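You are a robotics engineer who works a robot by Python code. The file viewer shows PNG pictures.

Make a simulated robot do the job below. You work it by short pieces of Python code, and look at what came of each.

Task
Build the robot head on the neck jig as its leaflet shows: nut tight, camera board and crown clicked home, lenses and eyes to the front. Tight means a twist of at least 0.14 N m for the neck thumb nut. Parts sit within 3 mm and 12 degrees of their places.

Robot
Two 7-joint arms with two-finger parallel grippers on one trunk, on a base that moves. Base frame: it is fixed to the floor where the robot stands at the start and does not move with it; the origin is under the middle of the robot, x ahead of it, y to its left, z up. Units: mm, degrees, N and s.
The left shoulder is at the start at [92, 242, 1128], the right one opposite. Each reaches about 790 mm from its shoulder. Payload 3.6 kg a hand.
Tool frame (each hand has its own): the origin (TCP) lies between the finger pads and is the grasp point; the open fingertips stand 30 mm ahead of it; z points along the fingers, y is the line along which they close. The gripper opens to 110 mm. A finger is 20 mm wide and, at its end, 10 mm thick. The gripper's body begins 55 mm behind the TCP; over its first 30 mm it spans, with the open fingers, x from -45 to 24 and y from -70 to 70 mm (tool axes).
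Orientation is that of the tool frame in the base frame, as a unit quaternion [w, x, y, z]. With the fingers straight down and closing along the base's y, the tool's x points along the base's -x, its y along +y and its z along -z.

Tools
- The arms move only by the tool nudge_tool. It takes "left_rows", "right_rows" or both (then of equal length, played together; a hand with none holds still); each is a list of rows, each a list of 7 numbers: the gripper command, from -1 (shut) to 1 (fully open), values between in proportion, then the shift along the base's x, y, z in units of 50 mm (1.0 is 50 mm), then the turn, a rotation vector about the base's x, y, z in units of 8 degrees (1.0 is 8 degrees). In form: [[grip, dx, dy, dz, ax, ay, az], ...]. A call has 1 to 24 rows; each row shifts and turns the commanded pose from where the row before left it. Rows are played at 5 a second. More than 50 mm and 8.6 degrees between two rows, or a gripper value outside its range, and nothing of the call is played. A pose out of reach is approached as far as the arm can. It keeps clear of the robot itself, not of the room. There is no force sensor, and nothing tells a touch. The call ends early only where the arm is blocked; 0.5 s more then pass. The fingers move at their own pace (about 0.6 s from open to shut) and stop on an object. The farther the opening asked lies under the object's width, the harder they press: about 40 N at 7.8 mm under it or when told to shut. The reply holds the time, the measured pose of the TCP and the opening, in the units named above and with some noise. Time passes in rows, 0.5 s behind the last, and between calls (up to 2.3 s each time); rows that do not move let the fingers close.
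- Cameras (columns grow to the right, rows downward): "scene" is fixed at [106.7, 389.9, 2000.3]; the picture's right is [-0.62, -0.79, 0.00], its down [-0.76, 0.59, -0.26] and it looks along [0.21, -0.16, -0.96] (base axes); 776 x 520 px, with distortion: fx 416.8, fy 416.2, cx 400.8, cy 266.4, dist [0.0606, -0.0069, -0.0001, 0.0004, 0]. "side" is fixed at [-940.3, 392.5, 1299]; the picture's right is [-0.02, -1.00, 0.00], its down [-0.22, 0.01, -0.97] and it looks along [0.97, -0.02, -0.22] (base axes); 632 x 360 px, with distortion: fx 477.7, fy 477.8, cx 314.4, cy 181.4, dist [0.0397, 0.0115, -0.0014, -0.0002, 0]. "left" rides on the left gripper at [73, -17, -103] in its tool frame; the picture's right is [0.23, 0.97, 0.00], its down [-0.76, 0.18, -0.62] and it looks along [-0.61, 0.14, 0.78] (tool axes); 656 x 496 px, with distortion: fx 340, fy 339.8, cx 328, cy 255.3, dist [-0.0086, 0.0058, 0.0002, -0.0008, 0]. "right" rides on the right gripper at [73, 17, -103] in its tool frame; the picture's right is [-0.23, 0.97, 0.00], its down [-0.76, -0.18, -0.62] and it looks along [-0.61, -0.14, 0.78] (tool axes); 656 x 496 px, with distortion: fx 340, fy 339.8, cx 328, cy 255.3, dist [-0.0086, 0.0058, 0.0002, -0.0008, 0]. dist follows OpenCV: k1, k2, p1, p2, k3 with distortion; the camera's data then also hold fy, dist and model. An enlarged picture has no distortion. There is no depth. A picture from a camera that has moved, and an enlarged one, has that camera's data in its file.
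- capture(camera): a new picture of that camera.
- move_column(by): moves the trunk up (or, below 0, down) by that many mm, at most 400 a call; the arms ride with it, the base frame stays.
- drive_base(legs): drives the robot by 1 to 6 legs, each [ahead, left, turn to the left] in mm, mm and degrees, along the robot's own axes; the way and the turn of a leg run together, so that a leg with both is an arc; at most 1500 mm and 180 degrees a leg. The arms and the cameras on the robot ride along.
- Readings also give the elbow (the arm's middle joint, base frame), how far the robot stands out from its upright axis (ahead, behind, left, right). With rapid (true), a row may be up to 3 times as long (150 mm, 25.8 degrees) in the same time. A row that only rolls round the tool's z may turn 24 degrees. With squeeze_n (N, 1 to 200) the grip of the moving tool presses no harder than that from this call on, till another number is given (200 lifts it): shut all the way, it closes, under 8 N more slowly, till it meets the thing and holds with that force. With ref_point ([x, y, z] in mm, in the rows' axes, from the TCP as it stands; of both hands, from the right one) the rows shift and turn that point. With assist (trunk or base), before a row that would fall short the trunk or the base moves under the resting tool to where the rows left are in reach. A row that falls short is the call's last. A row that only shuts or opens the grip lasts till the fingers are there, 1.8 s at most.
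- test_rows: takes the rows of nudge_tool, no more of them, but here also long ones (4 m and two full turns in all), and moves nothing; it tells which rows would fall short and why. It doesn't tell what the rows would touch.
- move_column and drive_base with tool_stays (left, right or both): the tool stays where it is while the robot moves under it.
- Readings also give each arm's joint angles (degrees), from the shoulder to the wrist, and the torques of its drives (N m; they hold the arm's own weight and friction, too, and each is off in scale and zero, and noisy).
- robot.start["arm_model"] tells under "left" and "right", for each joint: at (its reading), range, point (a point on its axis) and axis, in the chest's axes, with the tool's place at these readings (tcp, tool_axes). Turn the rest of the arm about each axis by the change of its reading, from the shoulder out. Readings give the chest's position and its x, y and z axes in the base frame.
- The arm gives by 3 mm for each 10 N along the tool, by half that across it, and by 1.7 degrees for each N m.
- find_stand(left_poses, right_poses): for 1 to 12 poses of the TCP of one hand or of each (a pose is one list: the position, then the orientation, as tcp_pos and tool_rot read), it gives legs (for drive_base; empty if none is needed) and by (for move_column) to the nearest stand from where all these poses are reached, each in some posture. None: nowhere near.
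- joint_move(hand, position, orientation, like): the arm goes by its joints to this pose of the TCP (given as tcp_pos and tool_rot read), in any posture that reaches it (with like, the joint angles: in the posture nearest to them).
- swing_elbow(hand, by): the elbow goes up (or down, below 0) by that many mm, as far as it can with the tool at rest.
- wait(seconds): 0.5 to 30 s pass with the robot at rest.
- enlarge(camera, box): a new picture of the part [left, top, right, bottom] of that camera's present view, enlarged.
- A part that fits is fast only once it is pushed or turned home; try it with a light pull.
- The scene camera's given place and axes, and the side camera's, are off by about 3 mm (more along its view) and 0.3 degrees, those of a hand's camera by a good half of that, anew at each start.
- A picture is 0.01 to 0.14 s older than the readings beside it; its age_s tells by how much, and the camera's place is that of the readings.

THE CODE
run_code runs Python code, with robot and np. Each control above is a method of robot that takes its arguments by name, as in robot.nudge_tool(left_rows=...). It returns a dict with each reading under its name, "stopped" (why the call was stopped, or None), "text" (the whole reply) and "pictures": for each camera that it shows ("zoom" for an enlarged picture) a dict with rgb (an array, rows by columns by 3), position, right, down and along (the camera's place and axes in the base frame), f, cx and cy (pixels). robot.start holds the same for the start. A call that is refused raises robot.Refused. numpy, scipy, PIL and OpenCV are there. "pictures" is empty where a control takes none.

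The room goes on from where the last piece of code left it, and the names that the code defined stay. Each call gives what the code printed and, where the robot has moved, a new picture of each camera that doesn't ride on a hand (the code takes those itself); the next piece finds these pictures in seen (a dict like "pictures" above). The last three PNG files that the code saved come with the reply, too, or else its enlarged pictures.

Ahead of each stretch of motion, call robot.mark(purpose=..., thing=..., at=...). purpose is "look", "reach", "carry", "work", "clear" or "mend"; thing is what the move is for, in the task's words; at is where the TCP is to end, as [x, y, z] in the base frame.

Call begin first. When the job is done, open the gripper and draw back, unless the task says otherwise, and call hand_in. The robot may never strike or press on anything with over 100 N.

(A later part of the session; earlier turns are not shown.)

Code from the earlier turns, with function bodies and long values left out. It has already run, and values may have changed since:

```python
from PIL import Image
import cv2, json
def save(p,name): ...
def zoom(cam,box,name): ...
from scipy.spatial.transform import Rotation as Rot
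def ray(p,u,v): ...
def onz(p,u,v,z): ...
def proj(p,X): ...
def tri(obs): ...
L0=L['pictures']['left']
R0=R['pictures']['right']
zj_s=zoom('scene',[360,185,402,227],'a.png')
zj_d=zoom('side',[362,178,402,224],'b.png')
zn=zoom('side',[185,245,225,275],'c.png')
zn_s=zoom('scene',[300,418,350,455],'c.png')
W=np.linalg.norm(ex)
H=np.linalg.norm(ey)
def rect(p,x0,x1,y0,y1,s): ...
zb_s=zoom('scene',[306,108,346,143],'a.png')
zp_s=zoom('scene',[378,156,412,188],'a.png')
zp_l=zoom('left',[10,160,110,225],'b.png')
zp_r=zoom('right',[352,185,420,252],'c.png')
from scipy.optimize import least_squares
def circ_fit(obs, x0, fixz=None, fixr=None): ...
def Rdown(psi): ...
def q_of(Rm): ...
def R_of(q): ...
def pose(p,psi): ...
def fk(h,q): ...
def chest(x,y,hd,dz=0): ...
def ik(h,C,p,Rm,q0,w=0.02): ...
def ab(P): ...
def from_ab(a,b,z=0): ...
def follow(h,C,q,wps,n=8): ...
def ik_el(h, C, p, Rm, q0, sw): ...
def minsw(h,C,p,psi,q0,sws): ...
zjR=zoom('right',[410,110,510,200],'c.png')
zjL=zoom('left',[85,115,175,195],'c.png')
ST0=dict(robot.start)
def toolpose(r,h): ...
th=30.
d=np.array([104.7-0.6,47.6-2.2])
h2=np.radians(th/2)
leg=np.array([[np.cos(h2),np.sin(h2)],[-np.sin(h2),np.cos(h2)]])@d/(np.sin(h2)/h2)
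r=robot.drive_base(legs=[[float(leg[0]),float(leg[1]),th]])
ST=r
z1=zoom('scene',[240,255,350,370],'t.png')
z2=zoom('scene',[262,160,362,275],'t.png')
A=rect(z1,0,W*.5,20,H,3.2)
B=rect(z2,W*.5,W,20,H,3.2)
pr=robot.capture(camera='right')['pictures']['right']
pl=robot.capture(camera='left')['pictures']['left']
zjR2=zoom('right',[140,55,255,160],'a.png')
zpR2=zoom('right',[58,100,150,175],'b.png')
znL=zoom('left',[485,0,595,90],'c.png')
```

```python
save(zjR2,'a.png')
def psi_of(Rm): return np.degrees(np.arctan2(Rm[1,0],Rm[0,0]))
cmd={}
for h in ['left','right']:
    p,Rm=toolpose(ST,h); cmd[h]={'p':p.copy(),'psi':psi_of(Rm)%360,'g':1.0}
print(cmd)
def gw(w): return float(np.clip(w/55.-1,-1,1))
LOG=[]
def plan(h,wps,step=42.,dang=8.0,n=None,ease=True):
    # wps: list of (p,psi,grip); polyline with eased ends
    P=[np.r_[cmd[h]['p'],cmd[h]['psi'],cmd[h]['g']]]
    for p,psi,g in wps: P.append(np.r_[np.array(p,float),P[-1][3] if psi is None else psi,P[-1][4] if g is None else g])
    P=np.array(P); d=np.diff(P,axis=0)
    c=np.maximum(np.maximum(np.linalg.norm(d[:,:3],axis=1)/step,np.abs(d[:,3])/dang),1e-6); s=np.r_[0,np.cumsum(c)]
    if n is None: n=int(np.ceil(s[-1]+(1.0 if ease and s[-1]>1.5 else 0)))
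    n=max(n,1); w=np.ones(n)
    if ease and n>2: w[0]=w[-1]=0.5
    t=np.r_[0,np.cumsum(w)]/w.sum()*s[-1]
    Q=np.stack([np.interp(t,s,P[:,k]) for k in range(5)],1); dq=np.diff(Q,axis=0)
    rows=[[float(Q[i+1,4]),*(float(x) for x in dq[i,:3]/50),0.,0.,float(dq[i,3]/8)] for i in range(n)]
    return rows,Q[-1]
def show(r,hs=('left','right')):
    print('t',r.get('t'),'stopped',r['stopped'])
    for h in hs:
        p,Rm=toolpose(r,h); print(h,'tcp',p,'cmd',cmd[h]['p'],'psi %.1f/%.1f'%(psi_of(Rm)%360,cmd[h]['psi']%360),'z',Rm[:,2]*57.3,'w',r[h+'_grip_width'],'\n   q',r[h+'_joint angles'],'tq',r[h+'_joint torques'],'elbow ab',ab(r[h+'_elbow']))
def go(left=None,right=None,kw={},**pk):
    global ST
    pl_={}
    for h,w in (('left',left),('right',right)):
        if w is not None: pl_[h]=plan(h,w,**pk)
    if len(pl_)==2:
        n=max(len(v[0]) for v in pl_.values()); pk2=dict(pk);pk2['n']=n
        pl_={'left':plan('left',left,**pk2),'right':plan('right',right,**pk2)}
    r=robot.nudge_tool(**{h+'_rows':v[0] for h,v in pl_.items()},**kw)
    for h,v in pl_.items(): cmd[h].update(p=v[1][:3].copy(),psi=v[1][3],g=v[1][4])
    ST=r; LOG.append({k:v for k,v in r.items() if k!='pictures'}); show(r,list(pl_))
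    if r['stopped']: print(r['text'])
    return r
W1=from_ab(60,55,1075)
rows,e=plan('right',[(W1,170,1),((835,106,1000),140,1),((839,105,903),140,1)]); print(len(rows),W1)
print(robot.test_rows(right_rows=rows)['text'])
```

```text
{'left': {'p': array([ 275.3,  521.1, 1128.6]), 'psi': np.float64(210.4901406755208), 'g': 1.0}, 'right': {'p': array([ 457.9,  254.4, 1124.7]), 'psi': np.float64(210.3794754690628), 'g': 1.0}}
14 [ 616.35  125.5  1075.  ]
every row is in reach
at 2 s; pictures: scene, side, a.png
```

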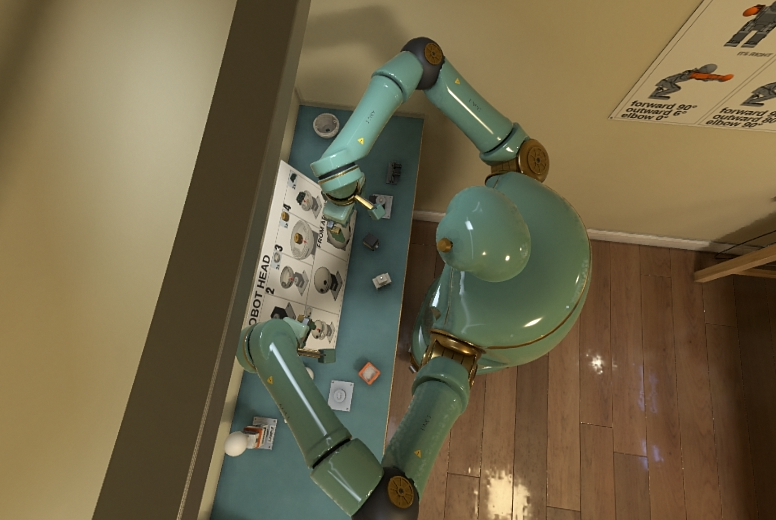

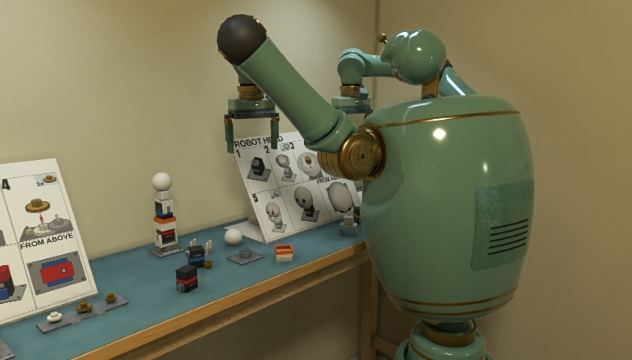

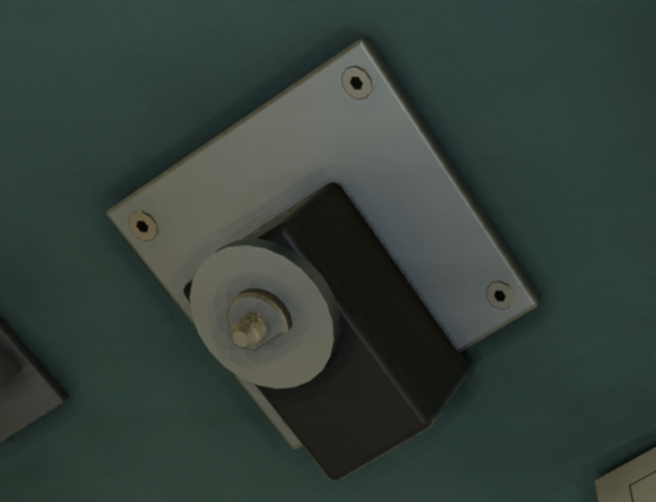

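```python
robot.mark(purpose='reach',thing='jaw bowl of the head',at=[839,105,903])
r=go(right=[(from_ab(80,85,1070),172,1)])
pr=robot.capture(camera='right')['pictures']['right'];save(pr,'a.png'); PR1=pr; ST1=r
```

```text
t 4.6 stopped None
right tcp [ 651.   132.3 1072.8] cmd [ 651.61  133.02 1070.  ] psi 172.1/172.0 z [ -0.34   0.02 -57.3 ] w 109.8 
   q [130.0, 39.1, -105.2, 95.4, -104.1, 111.5, -124.4] tq [15.41, -1.92, 6.03, -2.3, -0.18, 0.18, 0.02] elbow ab [ 237.57 -157.18 1246.2 ]
at 5 s; pictures: scene, side, a.png
```

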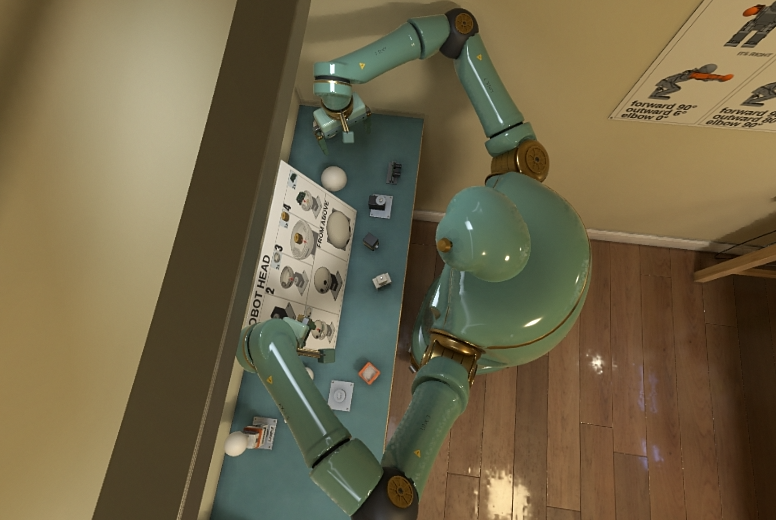

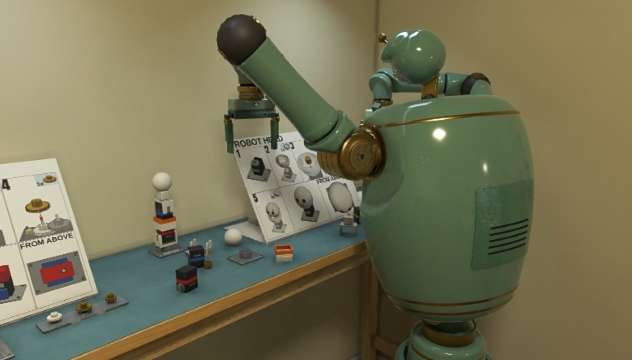

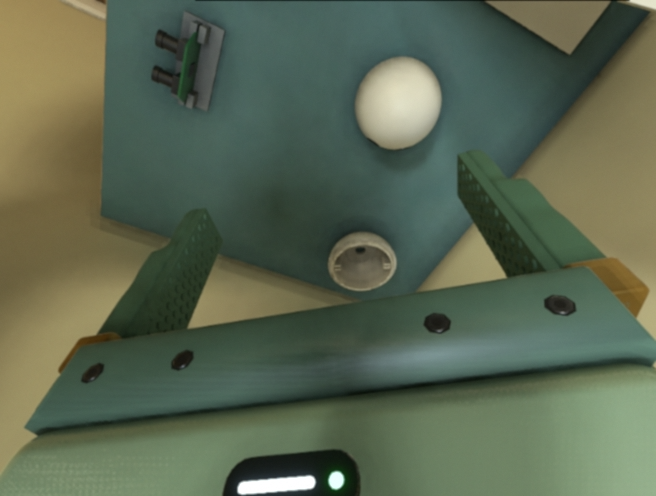

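```python
zbR=zoom('right',[315,222,410,300],'a.png')
zcR=zoom('right',[335,45,460,160],'b.png')
zpR3=zoom('right',[125,5,255,115],'c.png')
def curC(r): 
    return np.array(r['chest position'],float),np.array(r['chest axes']).T
C=chest(101.1,45.9,30.4)
q=np.array(r['right_joint angles'])
print(C[1]@fk('right',q)[0]+C[0], r['chest position'], C[0])
for sw in [45,55,65,75]:
    out=[]
    for s in [0,.25,.5,.75,1]:
        p=cmd['right']['p']*(1-s)+s*np.array([835,106,990]); q2,e,pts=ik_el('right',C,p,Rdown(172-32*s),q,sw); out.append((ab(pts[3]).round(),round(q2[2])))
    print(sw,out)
```

```text
[ 647.46  132.61 1071.62] [167.2, 81.1, 1132.7] [ 164.     81.76 1130.8 ]
45 [(array([ 177., -177., 1334.]), -140), (array([ 183., -160., 1313.]), -142), (array([ 187., -140., 1288.]), -143), (array([ 186., -117., 1257.]), -142), (array([ 174.,  -88., 1213.]), -140)]
55 [(array([ 201., -174., 1308.]), -130), (array([ 205., -159., 1290.]), -132), (array([ 205., -142., 1267.]), -132), (array([ 200., -120., 1240.]), -132), (array([ 183.,  -91., 1202.]), -129)]
65 [(array([ 220., -168., 1279.]), -119), (array([ 222., -157., 1263.]), -121), (array([ 220., -142., 1243.]), -121), (array([ 212., -122., 1220.]), -120), (array([ 190.,  -93., 1190.]), -119)]
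75 [(array([ 233., -160., 1248.]), -107), (array([ 234., -153., 1233.]), -109), (array([ 231., -140., 1217.]), -109), (array([ 220., -122., 1199.]), -109), (array([ 195.,  -94., 1176.]), -108)]
at 5 s; pictures: a.png, b.png, c.png
```

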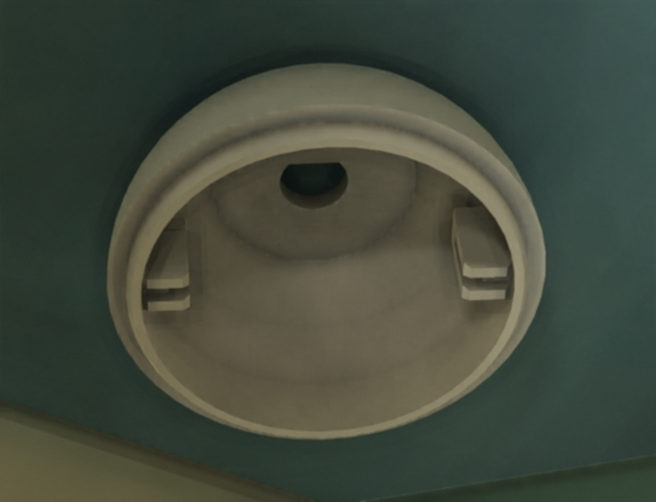

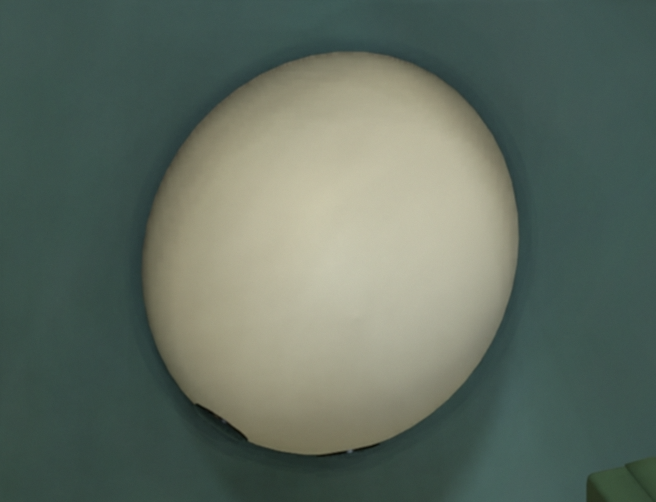

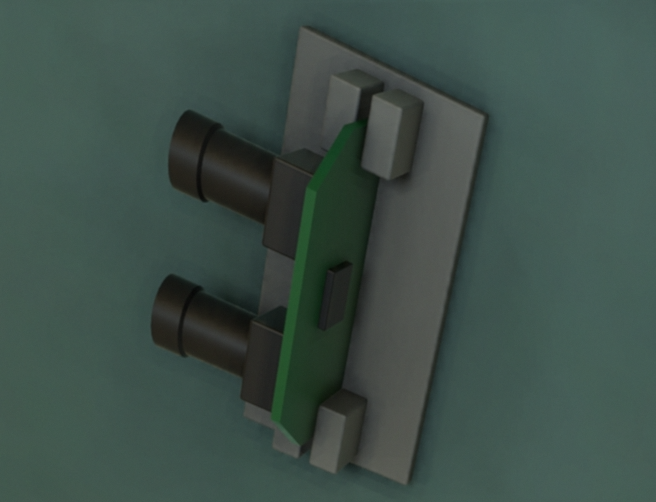

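```python
print(circ_fit([(zbR,[(141,290),(514,278),(325,147),(325,430),(200,188),(455,185),(200,398),(465,381)])],[839,105,885,32],fixr=32.4))
print(circ_fit([(zbR,[(141,290),(514,278),(325,147),(325,430),(200,188),(455,185),(200,398),(465,381)]),(zb_s,[(225,243),(548,225),(390,92),(385,374)])],[839,105,885,32]))
print('wall',ab(onz(PR1,101,216,847)),ab(onz(PR1,330,292,847)),ab(onz(PR1,440,262,847)),ab(onz(PR1,645,12,847)))
r=go(right=[((836,106,965),140,1)])
pr=robot.capture(camera='right')['pictures']['right'];save(pr,'a.png'); PR2=pr; ST2=r
```

```text
(array([826.49, 107.11, 886.91,  32.  ]), np.float64(0.6636765610368041))
(array([858.13,  99.39, 851.02,  35.59]), np.float64(5.498538948014349))
wall [ 299.98 -100.65  847.  ] [307.58 185.81 847.  ] [204.8  291.91 847.  ] [-73.63 292.09 847.  ]
t 6.5 stopped None
right tcp [835.3 106.3 963.4] cmd [836. 106. 965.] psi 140.2/140.0 z [ -0.22   0.08 -57.3 ] w 109.8 
   q [111.7, 28.5, -109.8, 46.0, -105.5, 103.4, -126.9] tq [20.0, -0.83, 3.99, -2.01, -0.3, 0.11, 0.0] elbow ab [ 203.72  -94.09 1170.2 ]
at 6 s; pictures: scene, side, a.png
```

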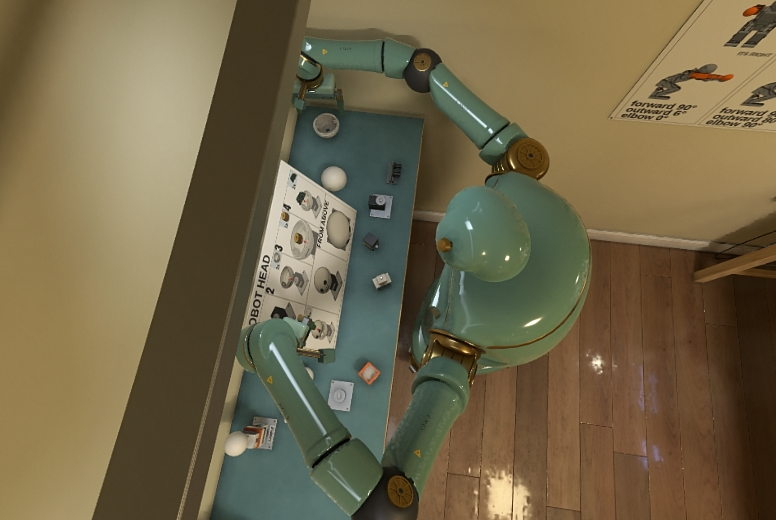

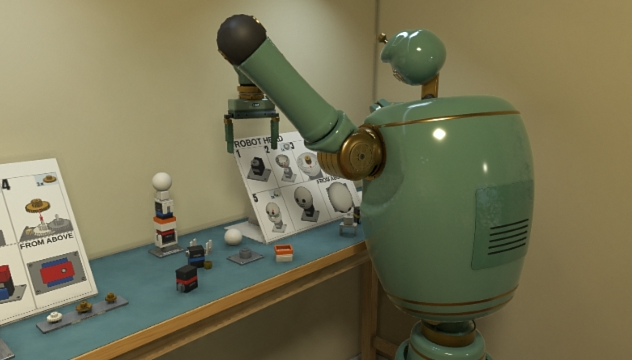

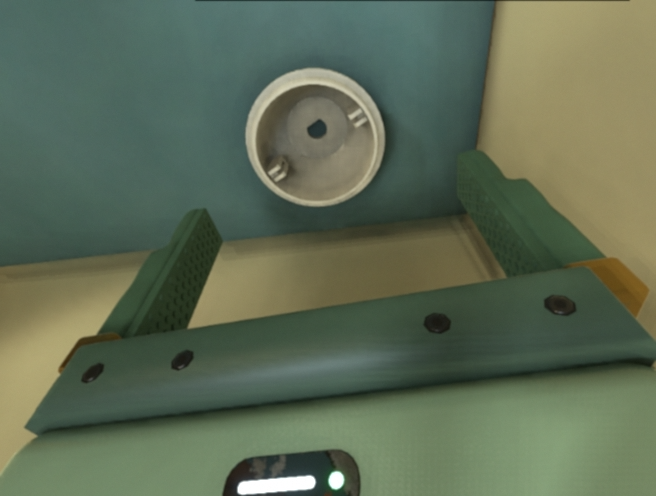

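```python
zbR2=zoom('right',[225,60,410,215],'a.png')
zbR2h=zoom('right',[270,88,380,172],'b.png')
print(zbR2['position'],ST['right_tcp_pos'])
```

```text
[ 790.3  164.8 1069.2] [835.3, 106.3, 963.4]
at 6 s; pictures: a.png, b.png
```

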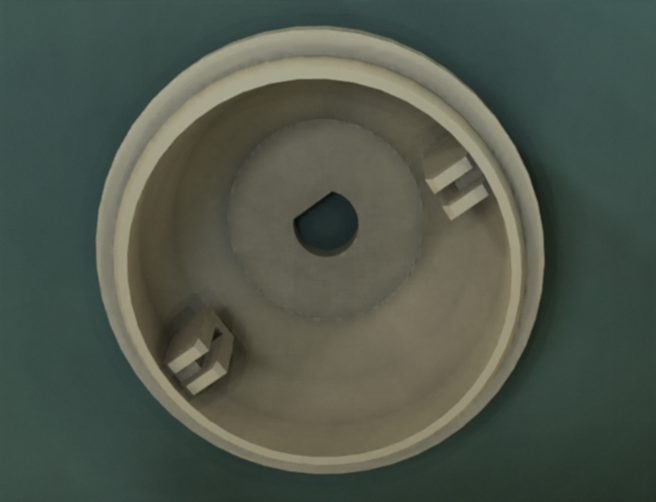

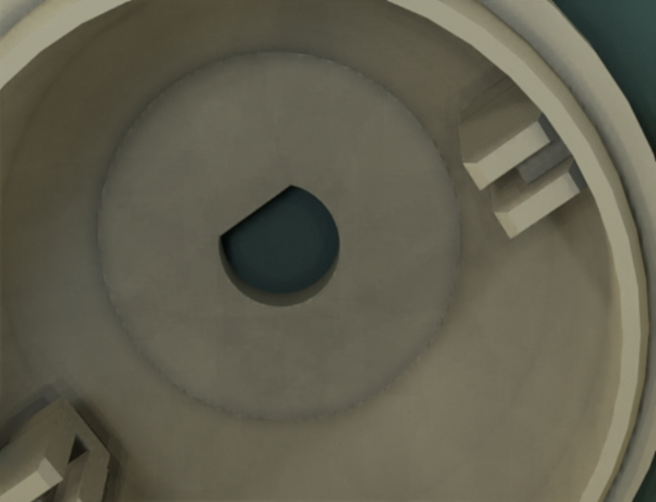

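```python
from scipy.ndimage import map_coordinates, gaussian_filter
def gray(p,s=0.8): return gaussian_filter(p['rgb'].astype(float).mean(2),s)
def circ(c,r,t): return np.stack([c[0]+r*np.cos(t),c[1]+r*np.sin(t),np.full_like(t,c[2])],1)
def edge_pts(p,c,r,sign,win=6,a0=0,a1=360,n=90,g=None,minmag=1.5):
    g=gray(p) if g is None else g
    t=np.radians(np.linspace(a0,a1,n,endpoint=False)); uv=proj(p,circ(c,r,t)); uo=proj(p,circ(c,r+.1,t)); u2=proj(p,circ(c,r,t+.001))
    tg=u2-uv; nn=np.stack([tg[:,1],-tg[:,0]],1); nn/=np.linalg.norm(nn,axis=1)[:,None]; nn*=np.sign(((uo-uv)*nn).sum(1))[:,None]
    s=np.arange(-win,win+.01,.25); out=[]
    for a,b in zip(uv,nn):
        P=a+s[:,None]*b
        if P.min()<1 or P[:,0].max()>g.shape[1]-2 or P[:,1].max()>g.shape[0]-2: continue
        v=map_coordinates(g,[P[:,1],P[:,0]],order=3,prefilter=False); d=np.gradient(v,.25); d=np.abs(d) if sign==0 else d*sign
        i=d.argmax()
        if d[i]>minmag and 0<i<len(s)-1: out.append(P[i])
    return np.array(out)
def fit_on_plane(p,pts,z):
    X=np.array([onz(p,u,v,z) for u,v in pts])[:,:2]
    s=least_squares(lambda q:np.linalg.norm(X-q[:2],axis=1)-q[2],[*X.mean(0),np.linalg.norm(X-X.mean(0),axis=1).mean()],loss='soft_l1',f_scale=.1)
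    return s.x,np.median(np.abs(s.fun))
def overlay(p,name,circles=(),pts=(),X=(),lines=()):
    im=p['rgb'].copy()
    for c,r in circles:
        for u,v in proj(p,circ(c,r,np.linspace(0,6.283,72))): cv2.circle(im,(int(round(u)),int(round(v))),1,(255,0,0),-1)
    for u,v in pts: cv2.circle(im,(int(round(u)),int(round(v))),1,(0,255,255),-1)
    for x in X:
        u,v=proj(p,x)[0]; cv2.drawMarker(im,(int(round(u)),int(round(v))),(255,255,0),cv2.MARKER_CROSS,9,1)
    for l in lines:
        cv2.polylines(im,[np.round(proj(p,l)).astype(np.int32)],False,(255,0,255),1)
    Image.fromarray(im).save(name)
m2=[(128,270),(511,275),(320,79),(325,456)]; m1=[(141,290),(514,278),(325,147),(325,430)]
E={}
for nm,p,m in [('1',zbR,m1),('2',zbR2,m2)]:
    x,_=fit_on_plane(p,m,887); pts=edge_pts(p,[x[0],x[1],887],x[2],+1,win=5); E[nm]=pts
    for z in [884,887,890,893]: print(nm,z,fit_on_plane(p,pts,z))
sh=[(96,255),(544,255),(320,26),(322,473)]
x,_=fit_on_plane(zbR2,sh,884); ps=edge_pts(zbR2,[x[0],x[1],884],x[2],-1)
for z in [881,884,887]: print('shoulder',z,fit_on_plane(zbR2,ps,z))
for z in [850,854,858]:
    print('floor',z,fit_on_plane(zbR2h,[(99,240),(460,240),(280,51),(285,421)],z),'hole',fit_on_plane(zbR2h,[(219,238),(291,185),(339,243),(281,305),(237,288),(323,202)],z))
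a=onz(zbR2h,219,238,854);b=onz(zbR2h,291,185,854);print('flat',a,b,np.degrees(np.arctan2(*(b-a)[[1,0]])))
a=onz(zbR2,183,375,884);b=onz(zbR2,470,184,884);print('slots',a,b,np.degrees(np.arctan2(*(b-a)[[1,0]])))
print('flat corners tri',tri([(zbR2h,219,238),(zbR,289,164)]),tri([(zbR2h,291,185),(zbR,339,163)]))
print('post tri',tri([(zbR2h,510,238),(zbR,464,299)]),tri([(zbR2,222,378),(zbR,189,308)]))
overlay(zbR2,'a.png',pts=np.r_[E['2'],ps])
```

```text
1 884 (array([828.89, 106.75,  32.75]), np.float64(0.03231832312014049))
1 887 (array([826.36, 107.3 ,  32.41]), np.float64(0.03198266014819495))
1 890 (array([823.84, 107.86,  32.08]), np.float64(0.03164707555246338))
1 893 (array([821.31, 108.41,  31.74]), np.float64(0.0313115753209221))
2 884 (array([827.33, 103.4 ,  33.02]), np.float64(0.024950865097018493))
2 887 (array([826.73, 104.4 ,  32.48]), np.float64(0.024561068935863517))
2 890 (array([826.13, 105.39,  31.95]), np.float64(0.0241707498324768))
2 893 (array([825.53, 106.39,  31.41]), np.float64(0.0237799042393938))
shoulder 881 (array([827.11, 103.8 ,  38.91]), np.float64(0.04816018077398354))
shoulder 884 (array([826.52, 104.78,  38.29]), np.float64(0.047606627445389904))
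shoulder 887 (array([825.94, 105.75,  37.67]), np.float64(0.04705069036332077))
floor 850 (array([827.63, 103.29,  19.36]), np.float64(0.086723299560866)) hole (array([827.51, 103.34,   6.44]), np.float64(0.04381937302278072))
floor 854 (array([826.95, 104.41,  19.  ]), np.float64(0.08514657850961171)) hole (array([826.83, 104.46,   6.32]), np.float64(0.04315258094000285))
floor 858 (array([826.27, 105.54,  18.65]), np.float64(0.08356944285662493)) hole (array([826.15, 105.58,   6.21]), np.float64(0.04247995820572692))
flat [821.38 101.29 854.  ] [824.23 110.17 854.  ] 72.21707553413401
slots [816.96  75.26 884.  ] [836.79 132.28 884.  ] 70.81657690606073
flat corners tri (array([820.9 , 103.09, 854.93]), [1.5, 1.5]) (array([823.76, 111.87, 855.1 ]), [1.4, 1.4])
post tri (array([837.18, 127.84, 885.74]), [1.5, 1.5]) (array([821.89,  82.1 , 886.44]), [1.8, 1.8])
at 6 s; pictures: a.png
```

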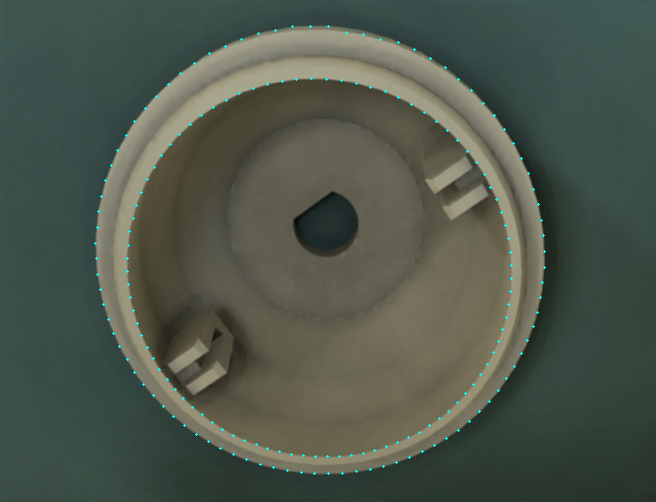

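```python
r=go(right=[((826.2,105.5,935),140,gw(100)),((826.2,105.5,897),140,gw(92))],step=30)
r=robot.nudge_tool(right_rows=[[-1,0,0,0,0,0,0]],squeeze_n=25); cmd['right']['g']=-1; ST=r; show(r,['right'])
pr=robot.capture(camera='right')['pictures']['right'];save(pr,'a.png')
```

```text
t 8.0 stopped None
right tcp [825.1 103.4 898.8] cmd [826.2 105.5 897. ] psi 140.1/140.0 z [ -0.15  -0.07 -57.3 ] w 91.7 
   q [105.0, 30.6, -108.2, 51.0, -105.8, 95.0, -119.8] tq [18.67, -1.16, 4.42, -1.76, -0.18, 0.24, -0.05] elbow ab [ 213.58  -97.75 1135.9 ]
t 9.3 stopped None
right tcp [825.1 104.9 897.5] cmd [826.2 105.5 897. ] psi 140.0/140.0 z [ -0.15  -0.07 -57.3 ] w 74.6 
   q [105.0, 30.4, -108.2, 50.6, -105.7, 95.2, -120.0] tq [18.17, -0.79, 4.04, -1.77, -0.11, 0.15, -0.03] elbow ab [ 210.41  -96.94 1135.  ]
at 9 s; pictures: scene, side, a.png
```

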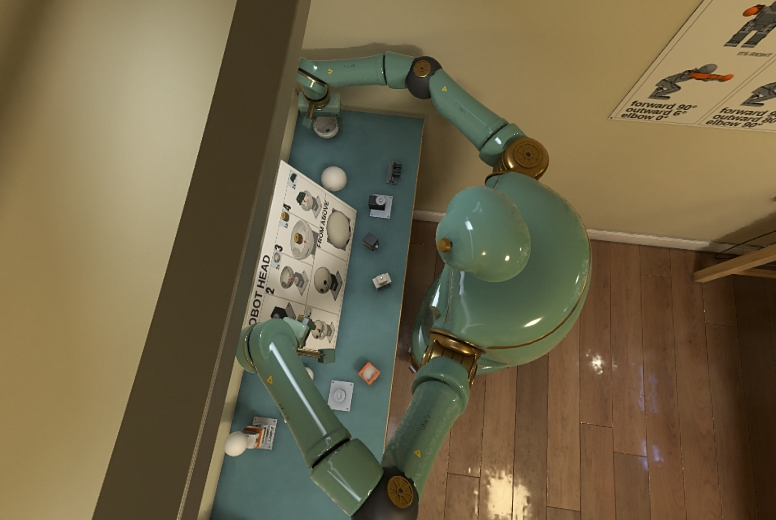

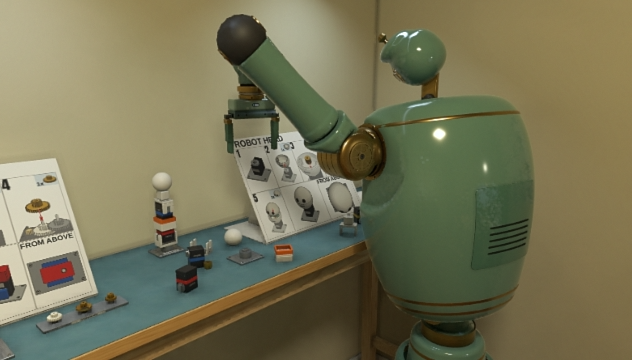

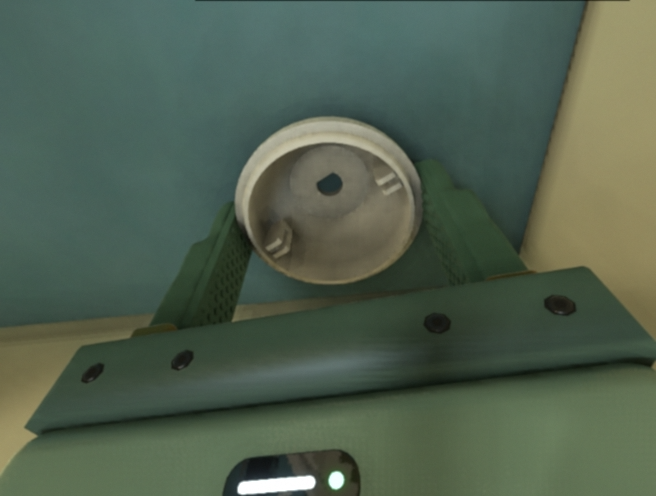

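```python
PRg=pr
print('wall',ab(onz(pr,0,326,851)),ab(onz(pr,230,309,851)),'back',ab(onz(pr,585,5,851)),ab(onz(pr,524,240,851)))
zbG=zoom('right',[222,105,440,295],'a.png')
P=from_ab(-336,-365); print(P); CB=chest(P[0],P[1],16)
for h,p,psi,q0 in [('right',(528,128,950),24,[100,30,-100,100,-90,90,60]),('right',(586,35,900),135,[100,30,-100,100,-90,90,-30]),('right',(683,187,880),135,[100,30,-100,100,-90,90,-30]),('left',(528,128,935),235,[100,0,-90,80,130,-90,130]),('left',(110,618,885),235,[8,100,17,100,120,-80,50])]:
    for sw in [55,80]:
        q,e,pts=ik_el(h,CB,p,Rdown(psi),np.array(q0,float),sw); print(h,p,sw,q.round(),round(e,1),ab(pts[3]).round())
rows,e=plan('right',[((824,106,935),140,-1),(from_ab(180,180,975),128,-1),(from_ab(100,165,985),90,-1)]); print(len(rows),robot.test_rows(right_rows=rows)['text'])
```

```text
wall [295.35 -52.75 851.  ] [302.51 108.29 851.  ] back [169.44 286.15 851.  ] [273.77 285.2  851.  ]
[ 39.65 101.19   0.  ]
right (528, 128, 950) 55 [ 132.   23. -125.  106.  -88.   74.   40.] 0.0 [ 138. -225. 1261.]
right (528, 128, 950) 80 [ 112.   30. -100.  106. -113.  100.   36.] 0.0 [ 175. -229. 1172.]
right (586, 35, 900) 55 [ 129.   35. -135.  103.  -91.   69.  -83.] 0.0 [ 183. -270. 1231.]
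right (586, 35, 900) 80 [ 107.   44. -104.  103. -117.   94.  -89.] 0.0 [ 212. -293. 1144.]
right (683, 187, 880) 55 [ 109.    4. -125.   47.  -84.   84. -107.] 0.0 [  71. -132. 1151.]
right (683, 187, 880) 80 [ 100.    7. -101.   47. -113.   97. -109.] 0.0 [  85. -140. 1113.]
left (528, 128, 935) 55 [ 121.  -12. -116.   72.  142.  -82.  137.] 0.0 [-278.   37. 1213.]
left (528, 128, 935) 80 [ 107.   -8.  -98.   72.  129. -101.  150.] 0.0 [-286.   61. 1152.]
left (110, 618, 885) 55 [ 57. 127. -79. 138. 105. -63.  71.] 0.0 [-787. -131. 1247.]
left (110, 618, 885) 80 [ 95. 126. -99. 138. 109. -93.  79.] 0.0 [-812. -173. 1142.]
9 every row is in reach
at 9 s; pictures: scene, side, a.png
```

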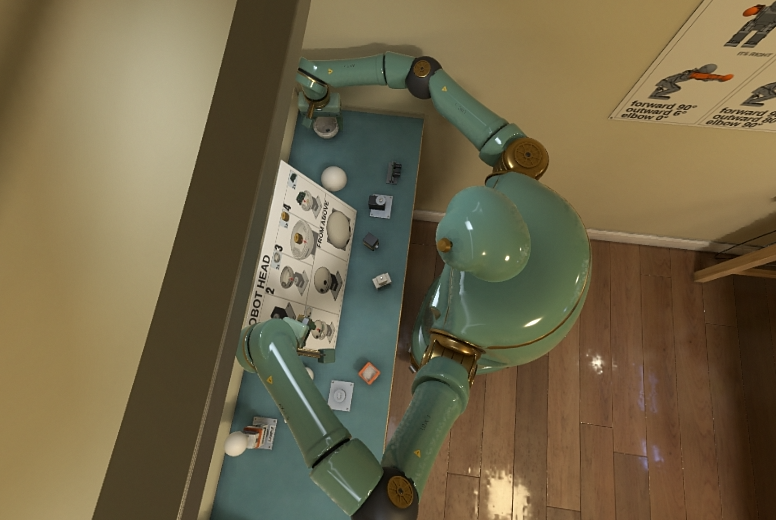

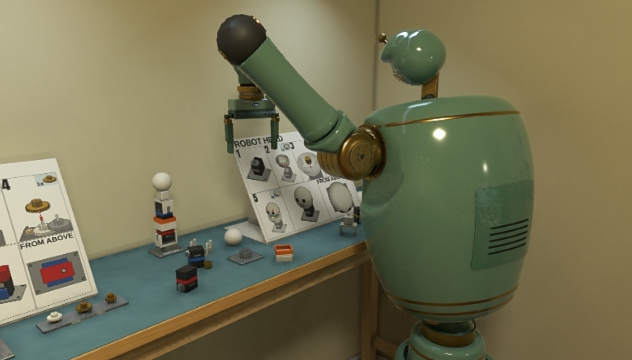

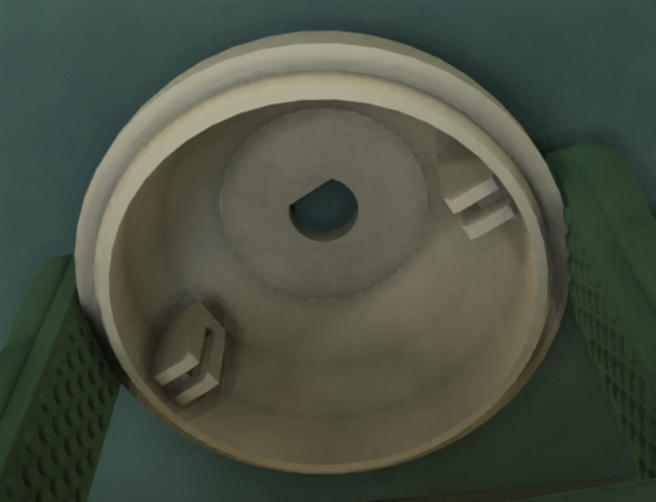

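```python
robot.mark(purpose='carry',thing='jaw bowl to the neck jig',at=[528,128,937])
r=go(right=[((824,106,935),140,-1),(from_ab(180,182,975),128,-1),(from_ab(100,168,985),90,-1)])
pr=robot.capture(camera='right')['pictures']['right'];save(pr,'a.png'); PR3=pr; ST3=r
zbG2=zoom('right',[222,105,440,295],'b.png')
print(r['robot x, y, heading'])
```

```text
t 11.5 stopped None
right tcp [722.6 179.  987.5] cmd [723.86 178.49 985.  ] psi 89.8/90.0 z [  0.08   0.08 -57.3 ] w 74.6 
   q [114.6, 30.0, -102.9, 74.5, -110.7, 105.1, -49.7] tq [17.79, -0.6, 6.35, -1.24, -0.22, 0.08, 0.01] elbow ab [ 208.18 -104.97 1184.6 ]
[100.9, 45.8, 30.1]
at 12 s; pictures: scene, side, a.png, b.png
```

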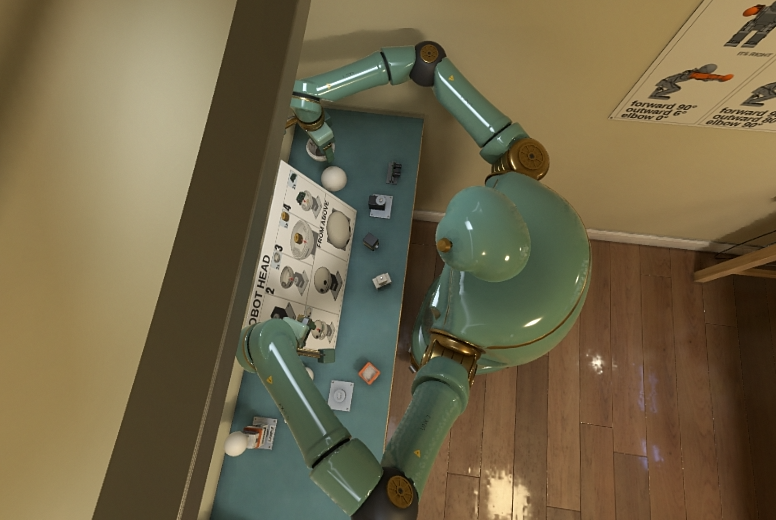

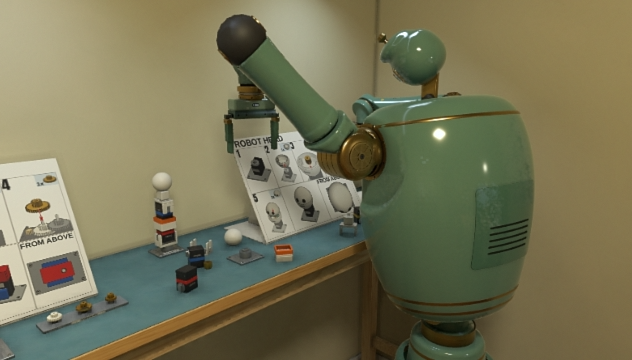

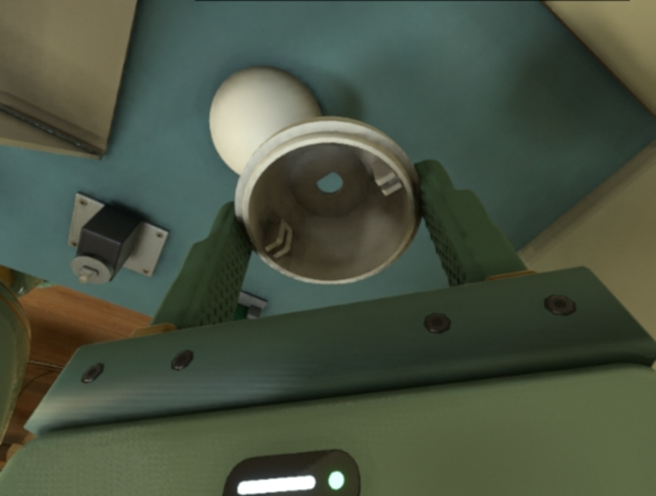

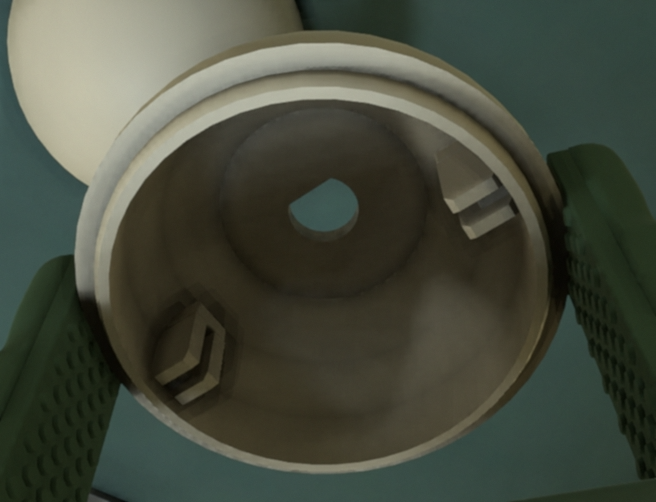

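```python
zjR3=zoom('right',[55,180,180,295],'a.png')
zcR3=zoom('right',[195,55,335,185],'t.png')
def drive_to(x,y,hd):
    global ST
    x0,y0,h0=ST['robot x, y, heading']; th=hd-h0; m=np.radians(h0+th/2); h2=np.radians(th/2)
    d=np.array([x-x0,y-y0]); leg=np.array([[np.cos(m),np.sin(m)],[-np.sin(m),np.cos(m)]])@d/(np.sinc(h2/np.pi))
    r=robot.drive_base(legs=[[float(leg[0]),float(leg[1]),float(th)]])
    for h in ['left','right']:
        p,Rm=toolpose(r,h); cmd[h]['p']=p.copy(); cmd[h]['psi']+=((psi_of(Rm)-cmd[h]['psi']+180)%360-180)
    ST=r; show(r); print(r['robot x, y, heading']); return r
r=drive_to(39.6,101.2,16)
pr=robot.capture(camera='right')['pictures']['right'];save(pr,'b.png'); PR4=pr; ST4=r
pl=robot.capture(camera='left')['pictures']['left'];save(pl,'c.png'); PL4=pl
```

```text
t 13.3 stopped None
left tcp [ 325.5  521.8 1129.2] cmd [ 325.5  521.8 1129.2] psi 196.3/196.3 z [ -0.1   -0.13 -57.3 ] w 109.7 
   q [8.5, 135.1, 17.0, 117.3, 163.9, -94.7, 59.7] tq [6.46, 7.11, 4.54, -4.63, 0.06, -0.18, 0.02] elbow ab [-662.54  -20.42 1354.3 ]
right tcp [675.4  78.9 985.9] cmd [675.4  78.9 985.9] psi 75.9/75.9 z [  0.02   0.16 -57.3 ] w 74.6 
   q [114.6, 30.0, -102.9, 74.5, -110.7, 105.1, -50.0] tq [18.12, -1.06, 5.99, -1.52, -0.18, 0.2, -0.04] elbow ab [ 170.41 -222.51 1182.  ]
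[41.9, 103.7, 16.1]
at 13 s; pictures: scene, side, t.png, b.png, c.png
```

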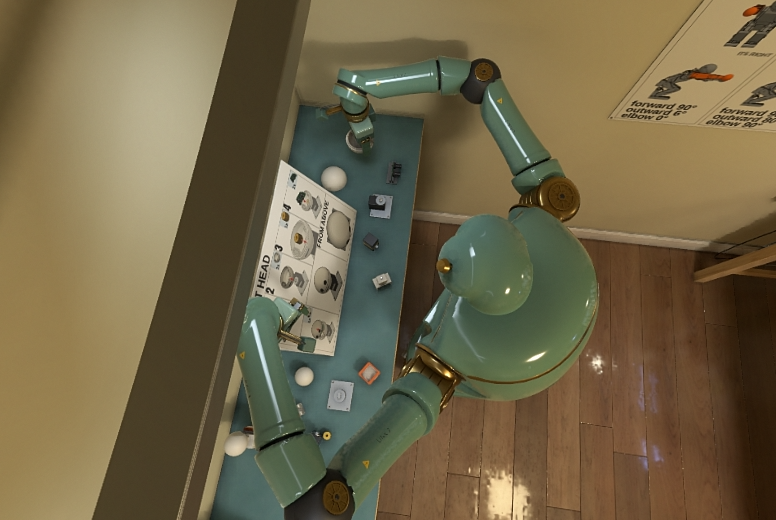

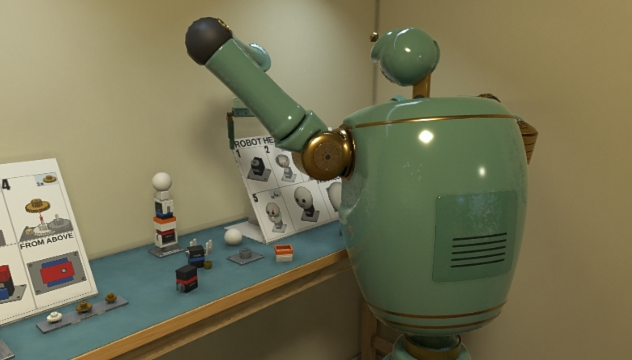

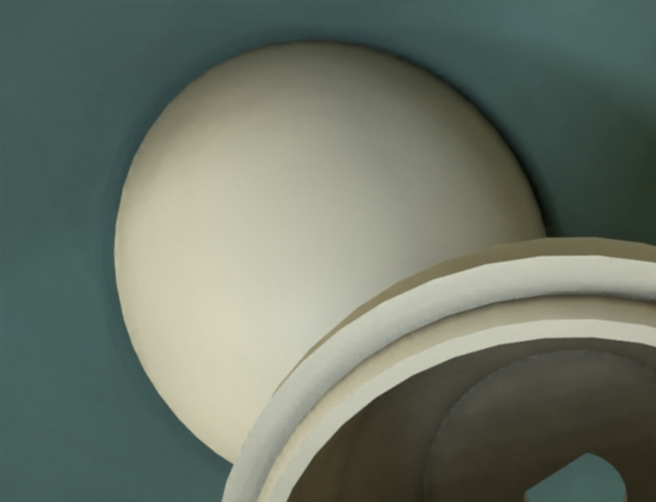

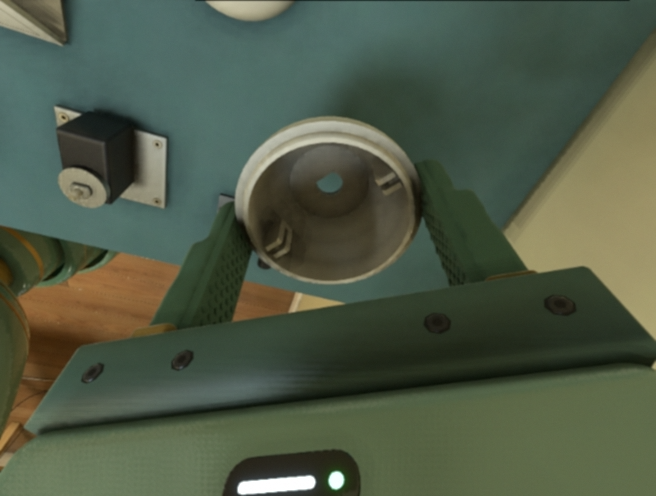

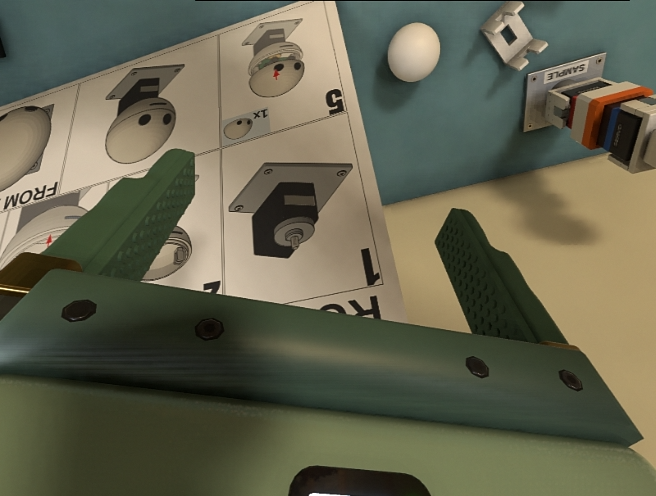

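```python
save(zjR3,'a.png')
zjR4=zoom('right',[42,98,182,218],'b.png')
zsR4=zoom('right',[50,160,122,215],'c.png')
```

```text
at 13 s; pictures: a.png, b.png, c.png
```

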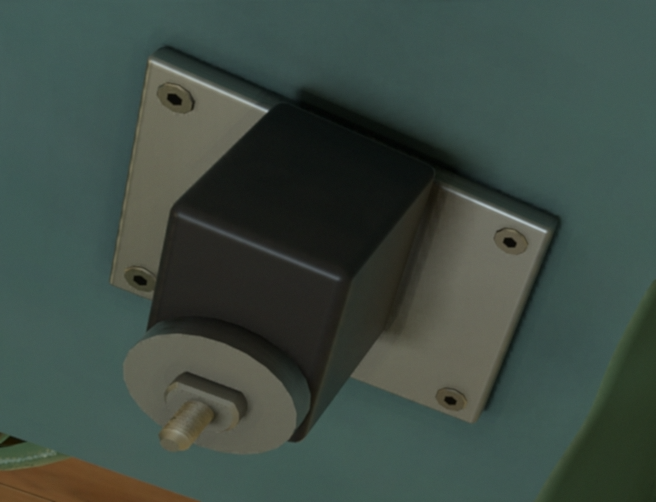

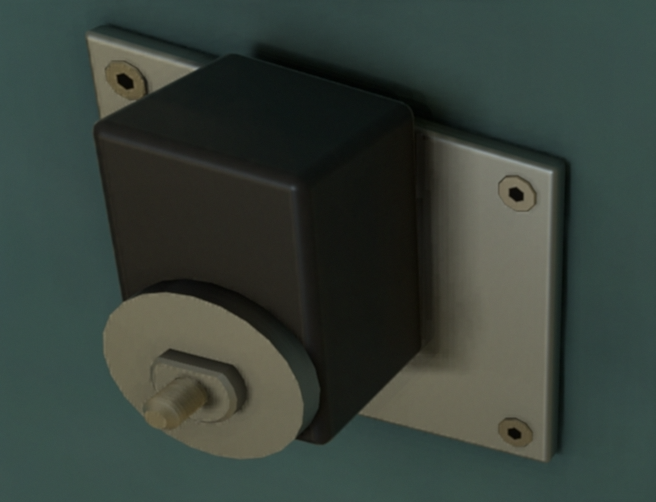

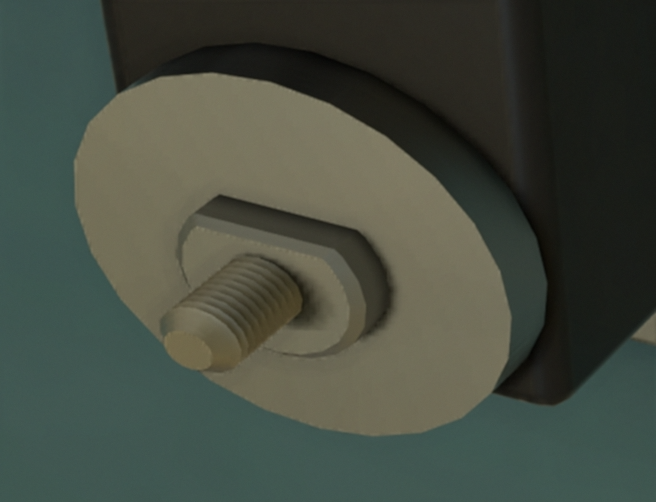

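```python
OBS=[]  # (cam, poseid, pic, landmark, u, v, sigma_px)
def add(cam,pid,p,**lm):
    for k,v in lm.items(): OBS.append((cam,pid,p,k,v[0],v[1],v[2] if len(v)>2 else 1.5))
add('scene','S',zj_s,s1=(274,362),s2=(476,385),s3=(508,152),s4=(308,130),stud=(381,164))
add('side','D',zj_d,s1=(257,277),s2=(352,300),stud=(352,150,2))
add('right','R0',zjR,s2=(346.5,90),s1=(517,218),s3=(136,336),s4=(301,445))
add('left','L0',zjL,s2=(363,104),s3=(146.5,277),stud=(221,432))
add('right','R1',zjR2,s2=(357,82),s3=(143,226),s1=(500,295),stud=(240,338))
add('right','R3',zjR3,s1=(175,98),s4=(511,241),s3=(450,399),s2=(139,279),stud=(171,443))
add('right','R4',zjR4,s1=(125,79),s4=(516,193),s3=(515,432))
add('right','R4',zsR4,stud=(188,350))
add('scene','S',zb_s,f1=(399,350,2),f2=(440,337,2))
add('right','R2',zbR,f2=(289,164),f1=(339,163),p1=(464,299,2),p2=(189,308,2))
add('right','R2b',zbR2h,f2=(219,238),f1=(291,185),p1=(510,238,2))
add('right','R2b',zbR2,p2=(222,378,2))
add('scene','S',zn_s,nut=(413,247)); add('side','D',zn,nut=(348,201)); add('left','L1',znL,nut=(281,78))
add('scene','S',zp_s,b1=(247,430,3),b2=(414,446,3),b3=(292,110,3),t1=(363,98,3))
add('left','L0',zp_l,b1=(549,232,3),b2=(388,97,3),b3=(328,400,3),t1=(174,398,3))
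add('right','R0',zp_r,b1=(524,155,3),b2=(377,63,3),t1=(283,449,3),t2=(428,291,3))
add('right','R1',zpR2,b1=(586,256,3),b2=(431,86,3),b3=(303,439,3),t1=(169,402,3))
add('right','R2',zpR3,b1=(486,115,3),b2=(304,28,3),b3=(407,484,3),t1=(275,415,3),t2=(311,188,3))
def camR(p): return np.stack([p['right'],p['down'],p['along']],1)
def corr(p,c,n=None):
    Rm=camR(p); Rm=Rot.from_matrix(Rm).as_matrix(); pos=p['position']+Rm@c[:3]; R2=Rm@Rot.from_rotvec(np.radians(c[3:])).as_matrix()
    if n is not None: pos=pos+n[:3]; R2=Rot.from_rotvec(np.radians(n[3:])).as_matrix()@R2
    q=dict(p); q.update(position=pos,right=R2[:,0],down=R2[:,1],along=R2[:,2]); return q
def bundle():
    global CC,LM,PN
    cams=['scene','side','left','right']; pids=sorted({o[1] for o in OBS if o[0] in('left','right')}); lms=sorted({o[3] for o in OBS})
    X0=np.array([tri([(o[2],o[4],o[5]) for o in OBS if o[3]==k])[0] for k in lms])
    def un(x): return dict(zip(cams,x[:24].reshape(4,6))),dict(zip(pids,x[24:24+6*len(pids)].reshape(-1,6))),dict(zip(lms,x[24+6*len(pids):].reshape(-1,3)))
    def res(x):
        c,n,l=un(x); out=[]; cache={}
        for cam,pid,p,k,u,v,s in OBS:
            if id(p) not in cache: cache[id(p)]=corr(p,c[cam],n.get(pid))
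            out+=list((proj(cache[id(p)],l[k])[0]-[u,v])/s)
        for cam in cams: out+=list(c[cam]/([2.5,2.5,5,.25,.25,.25] if cam in cams[:2] else [1.3,1.3,2,.15,.15,.15]))
        for k in pids: out+=list(n[k]/[.7,.7,.7,.08,.08,.08])
        return np.array(out)
    s=least_squares(res,np.r_[np.zeros(24+6*len(pids)),X0.ravel()],loss='soft_l1',f_scale=2)
    CC,PN,LM=un(s.x); print('rms',np.sqrt(np.mean(s.fun**2)))
    for d in (CC,PN,LM):
        for k,v in d.items(): print(k,v)
bundle()
print(np.degrees(np.arctan2(*(LM['s1']-LM['s2']+LM['s4']-LM['s3'])[[1,0]])),np.degrees(np.arctan2(*(LM['s1']-LM['s4']+LM['s2']-LM['s3'])[[1,0]])))
```

```text
rms 0.3743091468153055
scene [ 1.76  1.51  3.86 -0.2   0.17  0.15]
side [-0.13  0.2  -0.69  0.   -0.06 -0.06]
left [ 0.95 -0.26  0.26  0.02  0.04  0.01]
right [-0.76 -0.01 -2.17 -0.04 -0.16 -0.04]
L0 [-0.2   0.03 -0.17 -0.01  0.02  0.01]
L1 [-0.02  0.24  0.1   0.02  0.   -0.01]
R0 [ 0.08  0.26  0.02  0.01 -0.    0.01]
R1 [ 0.48 -0.44  0.3  -0.04 -0.04 -0.02]
R2 [-0.06 -0.39  0.27 -0.02  0.   -0.02]
R2b [-0.31  0.65 -0.47  0.03  0.02 -0.  ]
R3 [-0.19  0.05  0.21  0.01  0.01 -0.  ]
R4 [ 0.42 -0.34 -0.16 -0.02 -0.02  0.02]
b1 [575.52  71.78 852.62]
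b2 [553.24  49.07 852.7 ]
b3 [623.21  23.88 854.34]
f1 [821.85 111.32 856.42]
f2 [819.03 102.51 856.26]
nut [111.38 616.82 866.  ]
p1 [835.32 127.32 887.24]
p2 [820.31  81.28 887.16]
s1 [520.24 166.94 857.  ]
s2 [486.12 133.12 857.24]
s3 [528.57  90.57 857.05]
s4 [562.61 124.45 857.13]
stud [524.45 128.66 909.86]
t1 [600.86  23.24 889.08]
t2 [574.39  49.91 889.42]
44.79910392672356 134.92675512222613
at 13 s; pictures: none, as the robot has not moved
```

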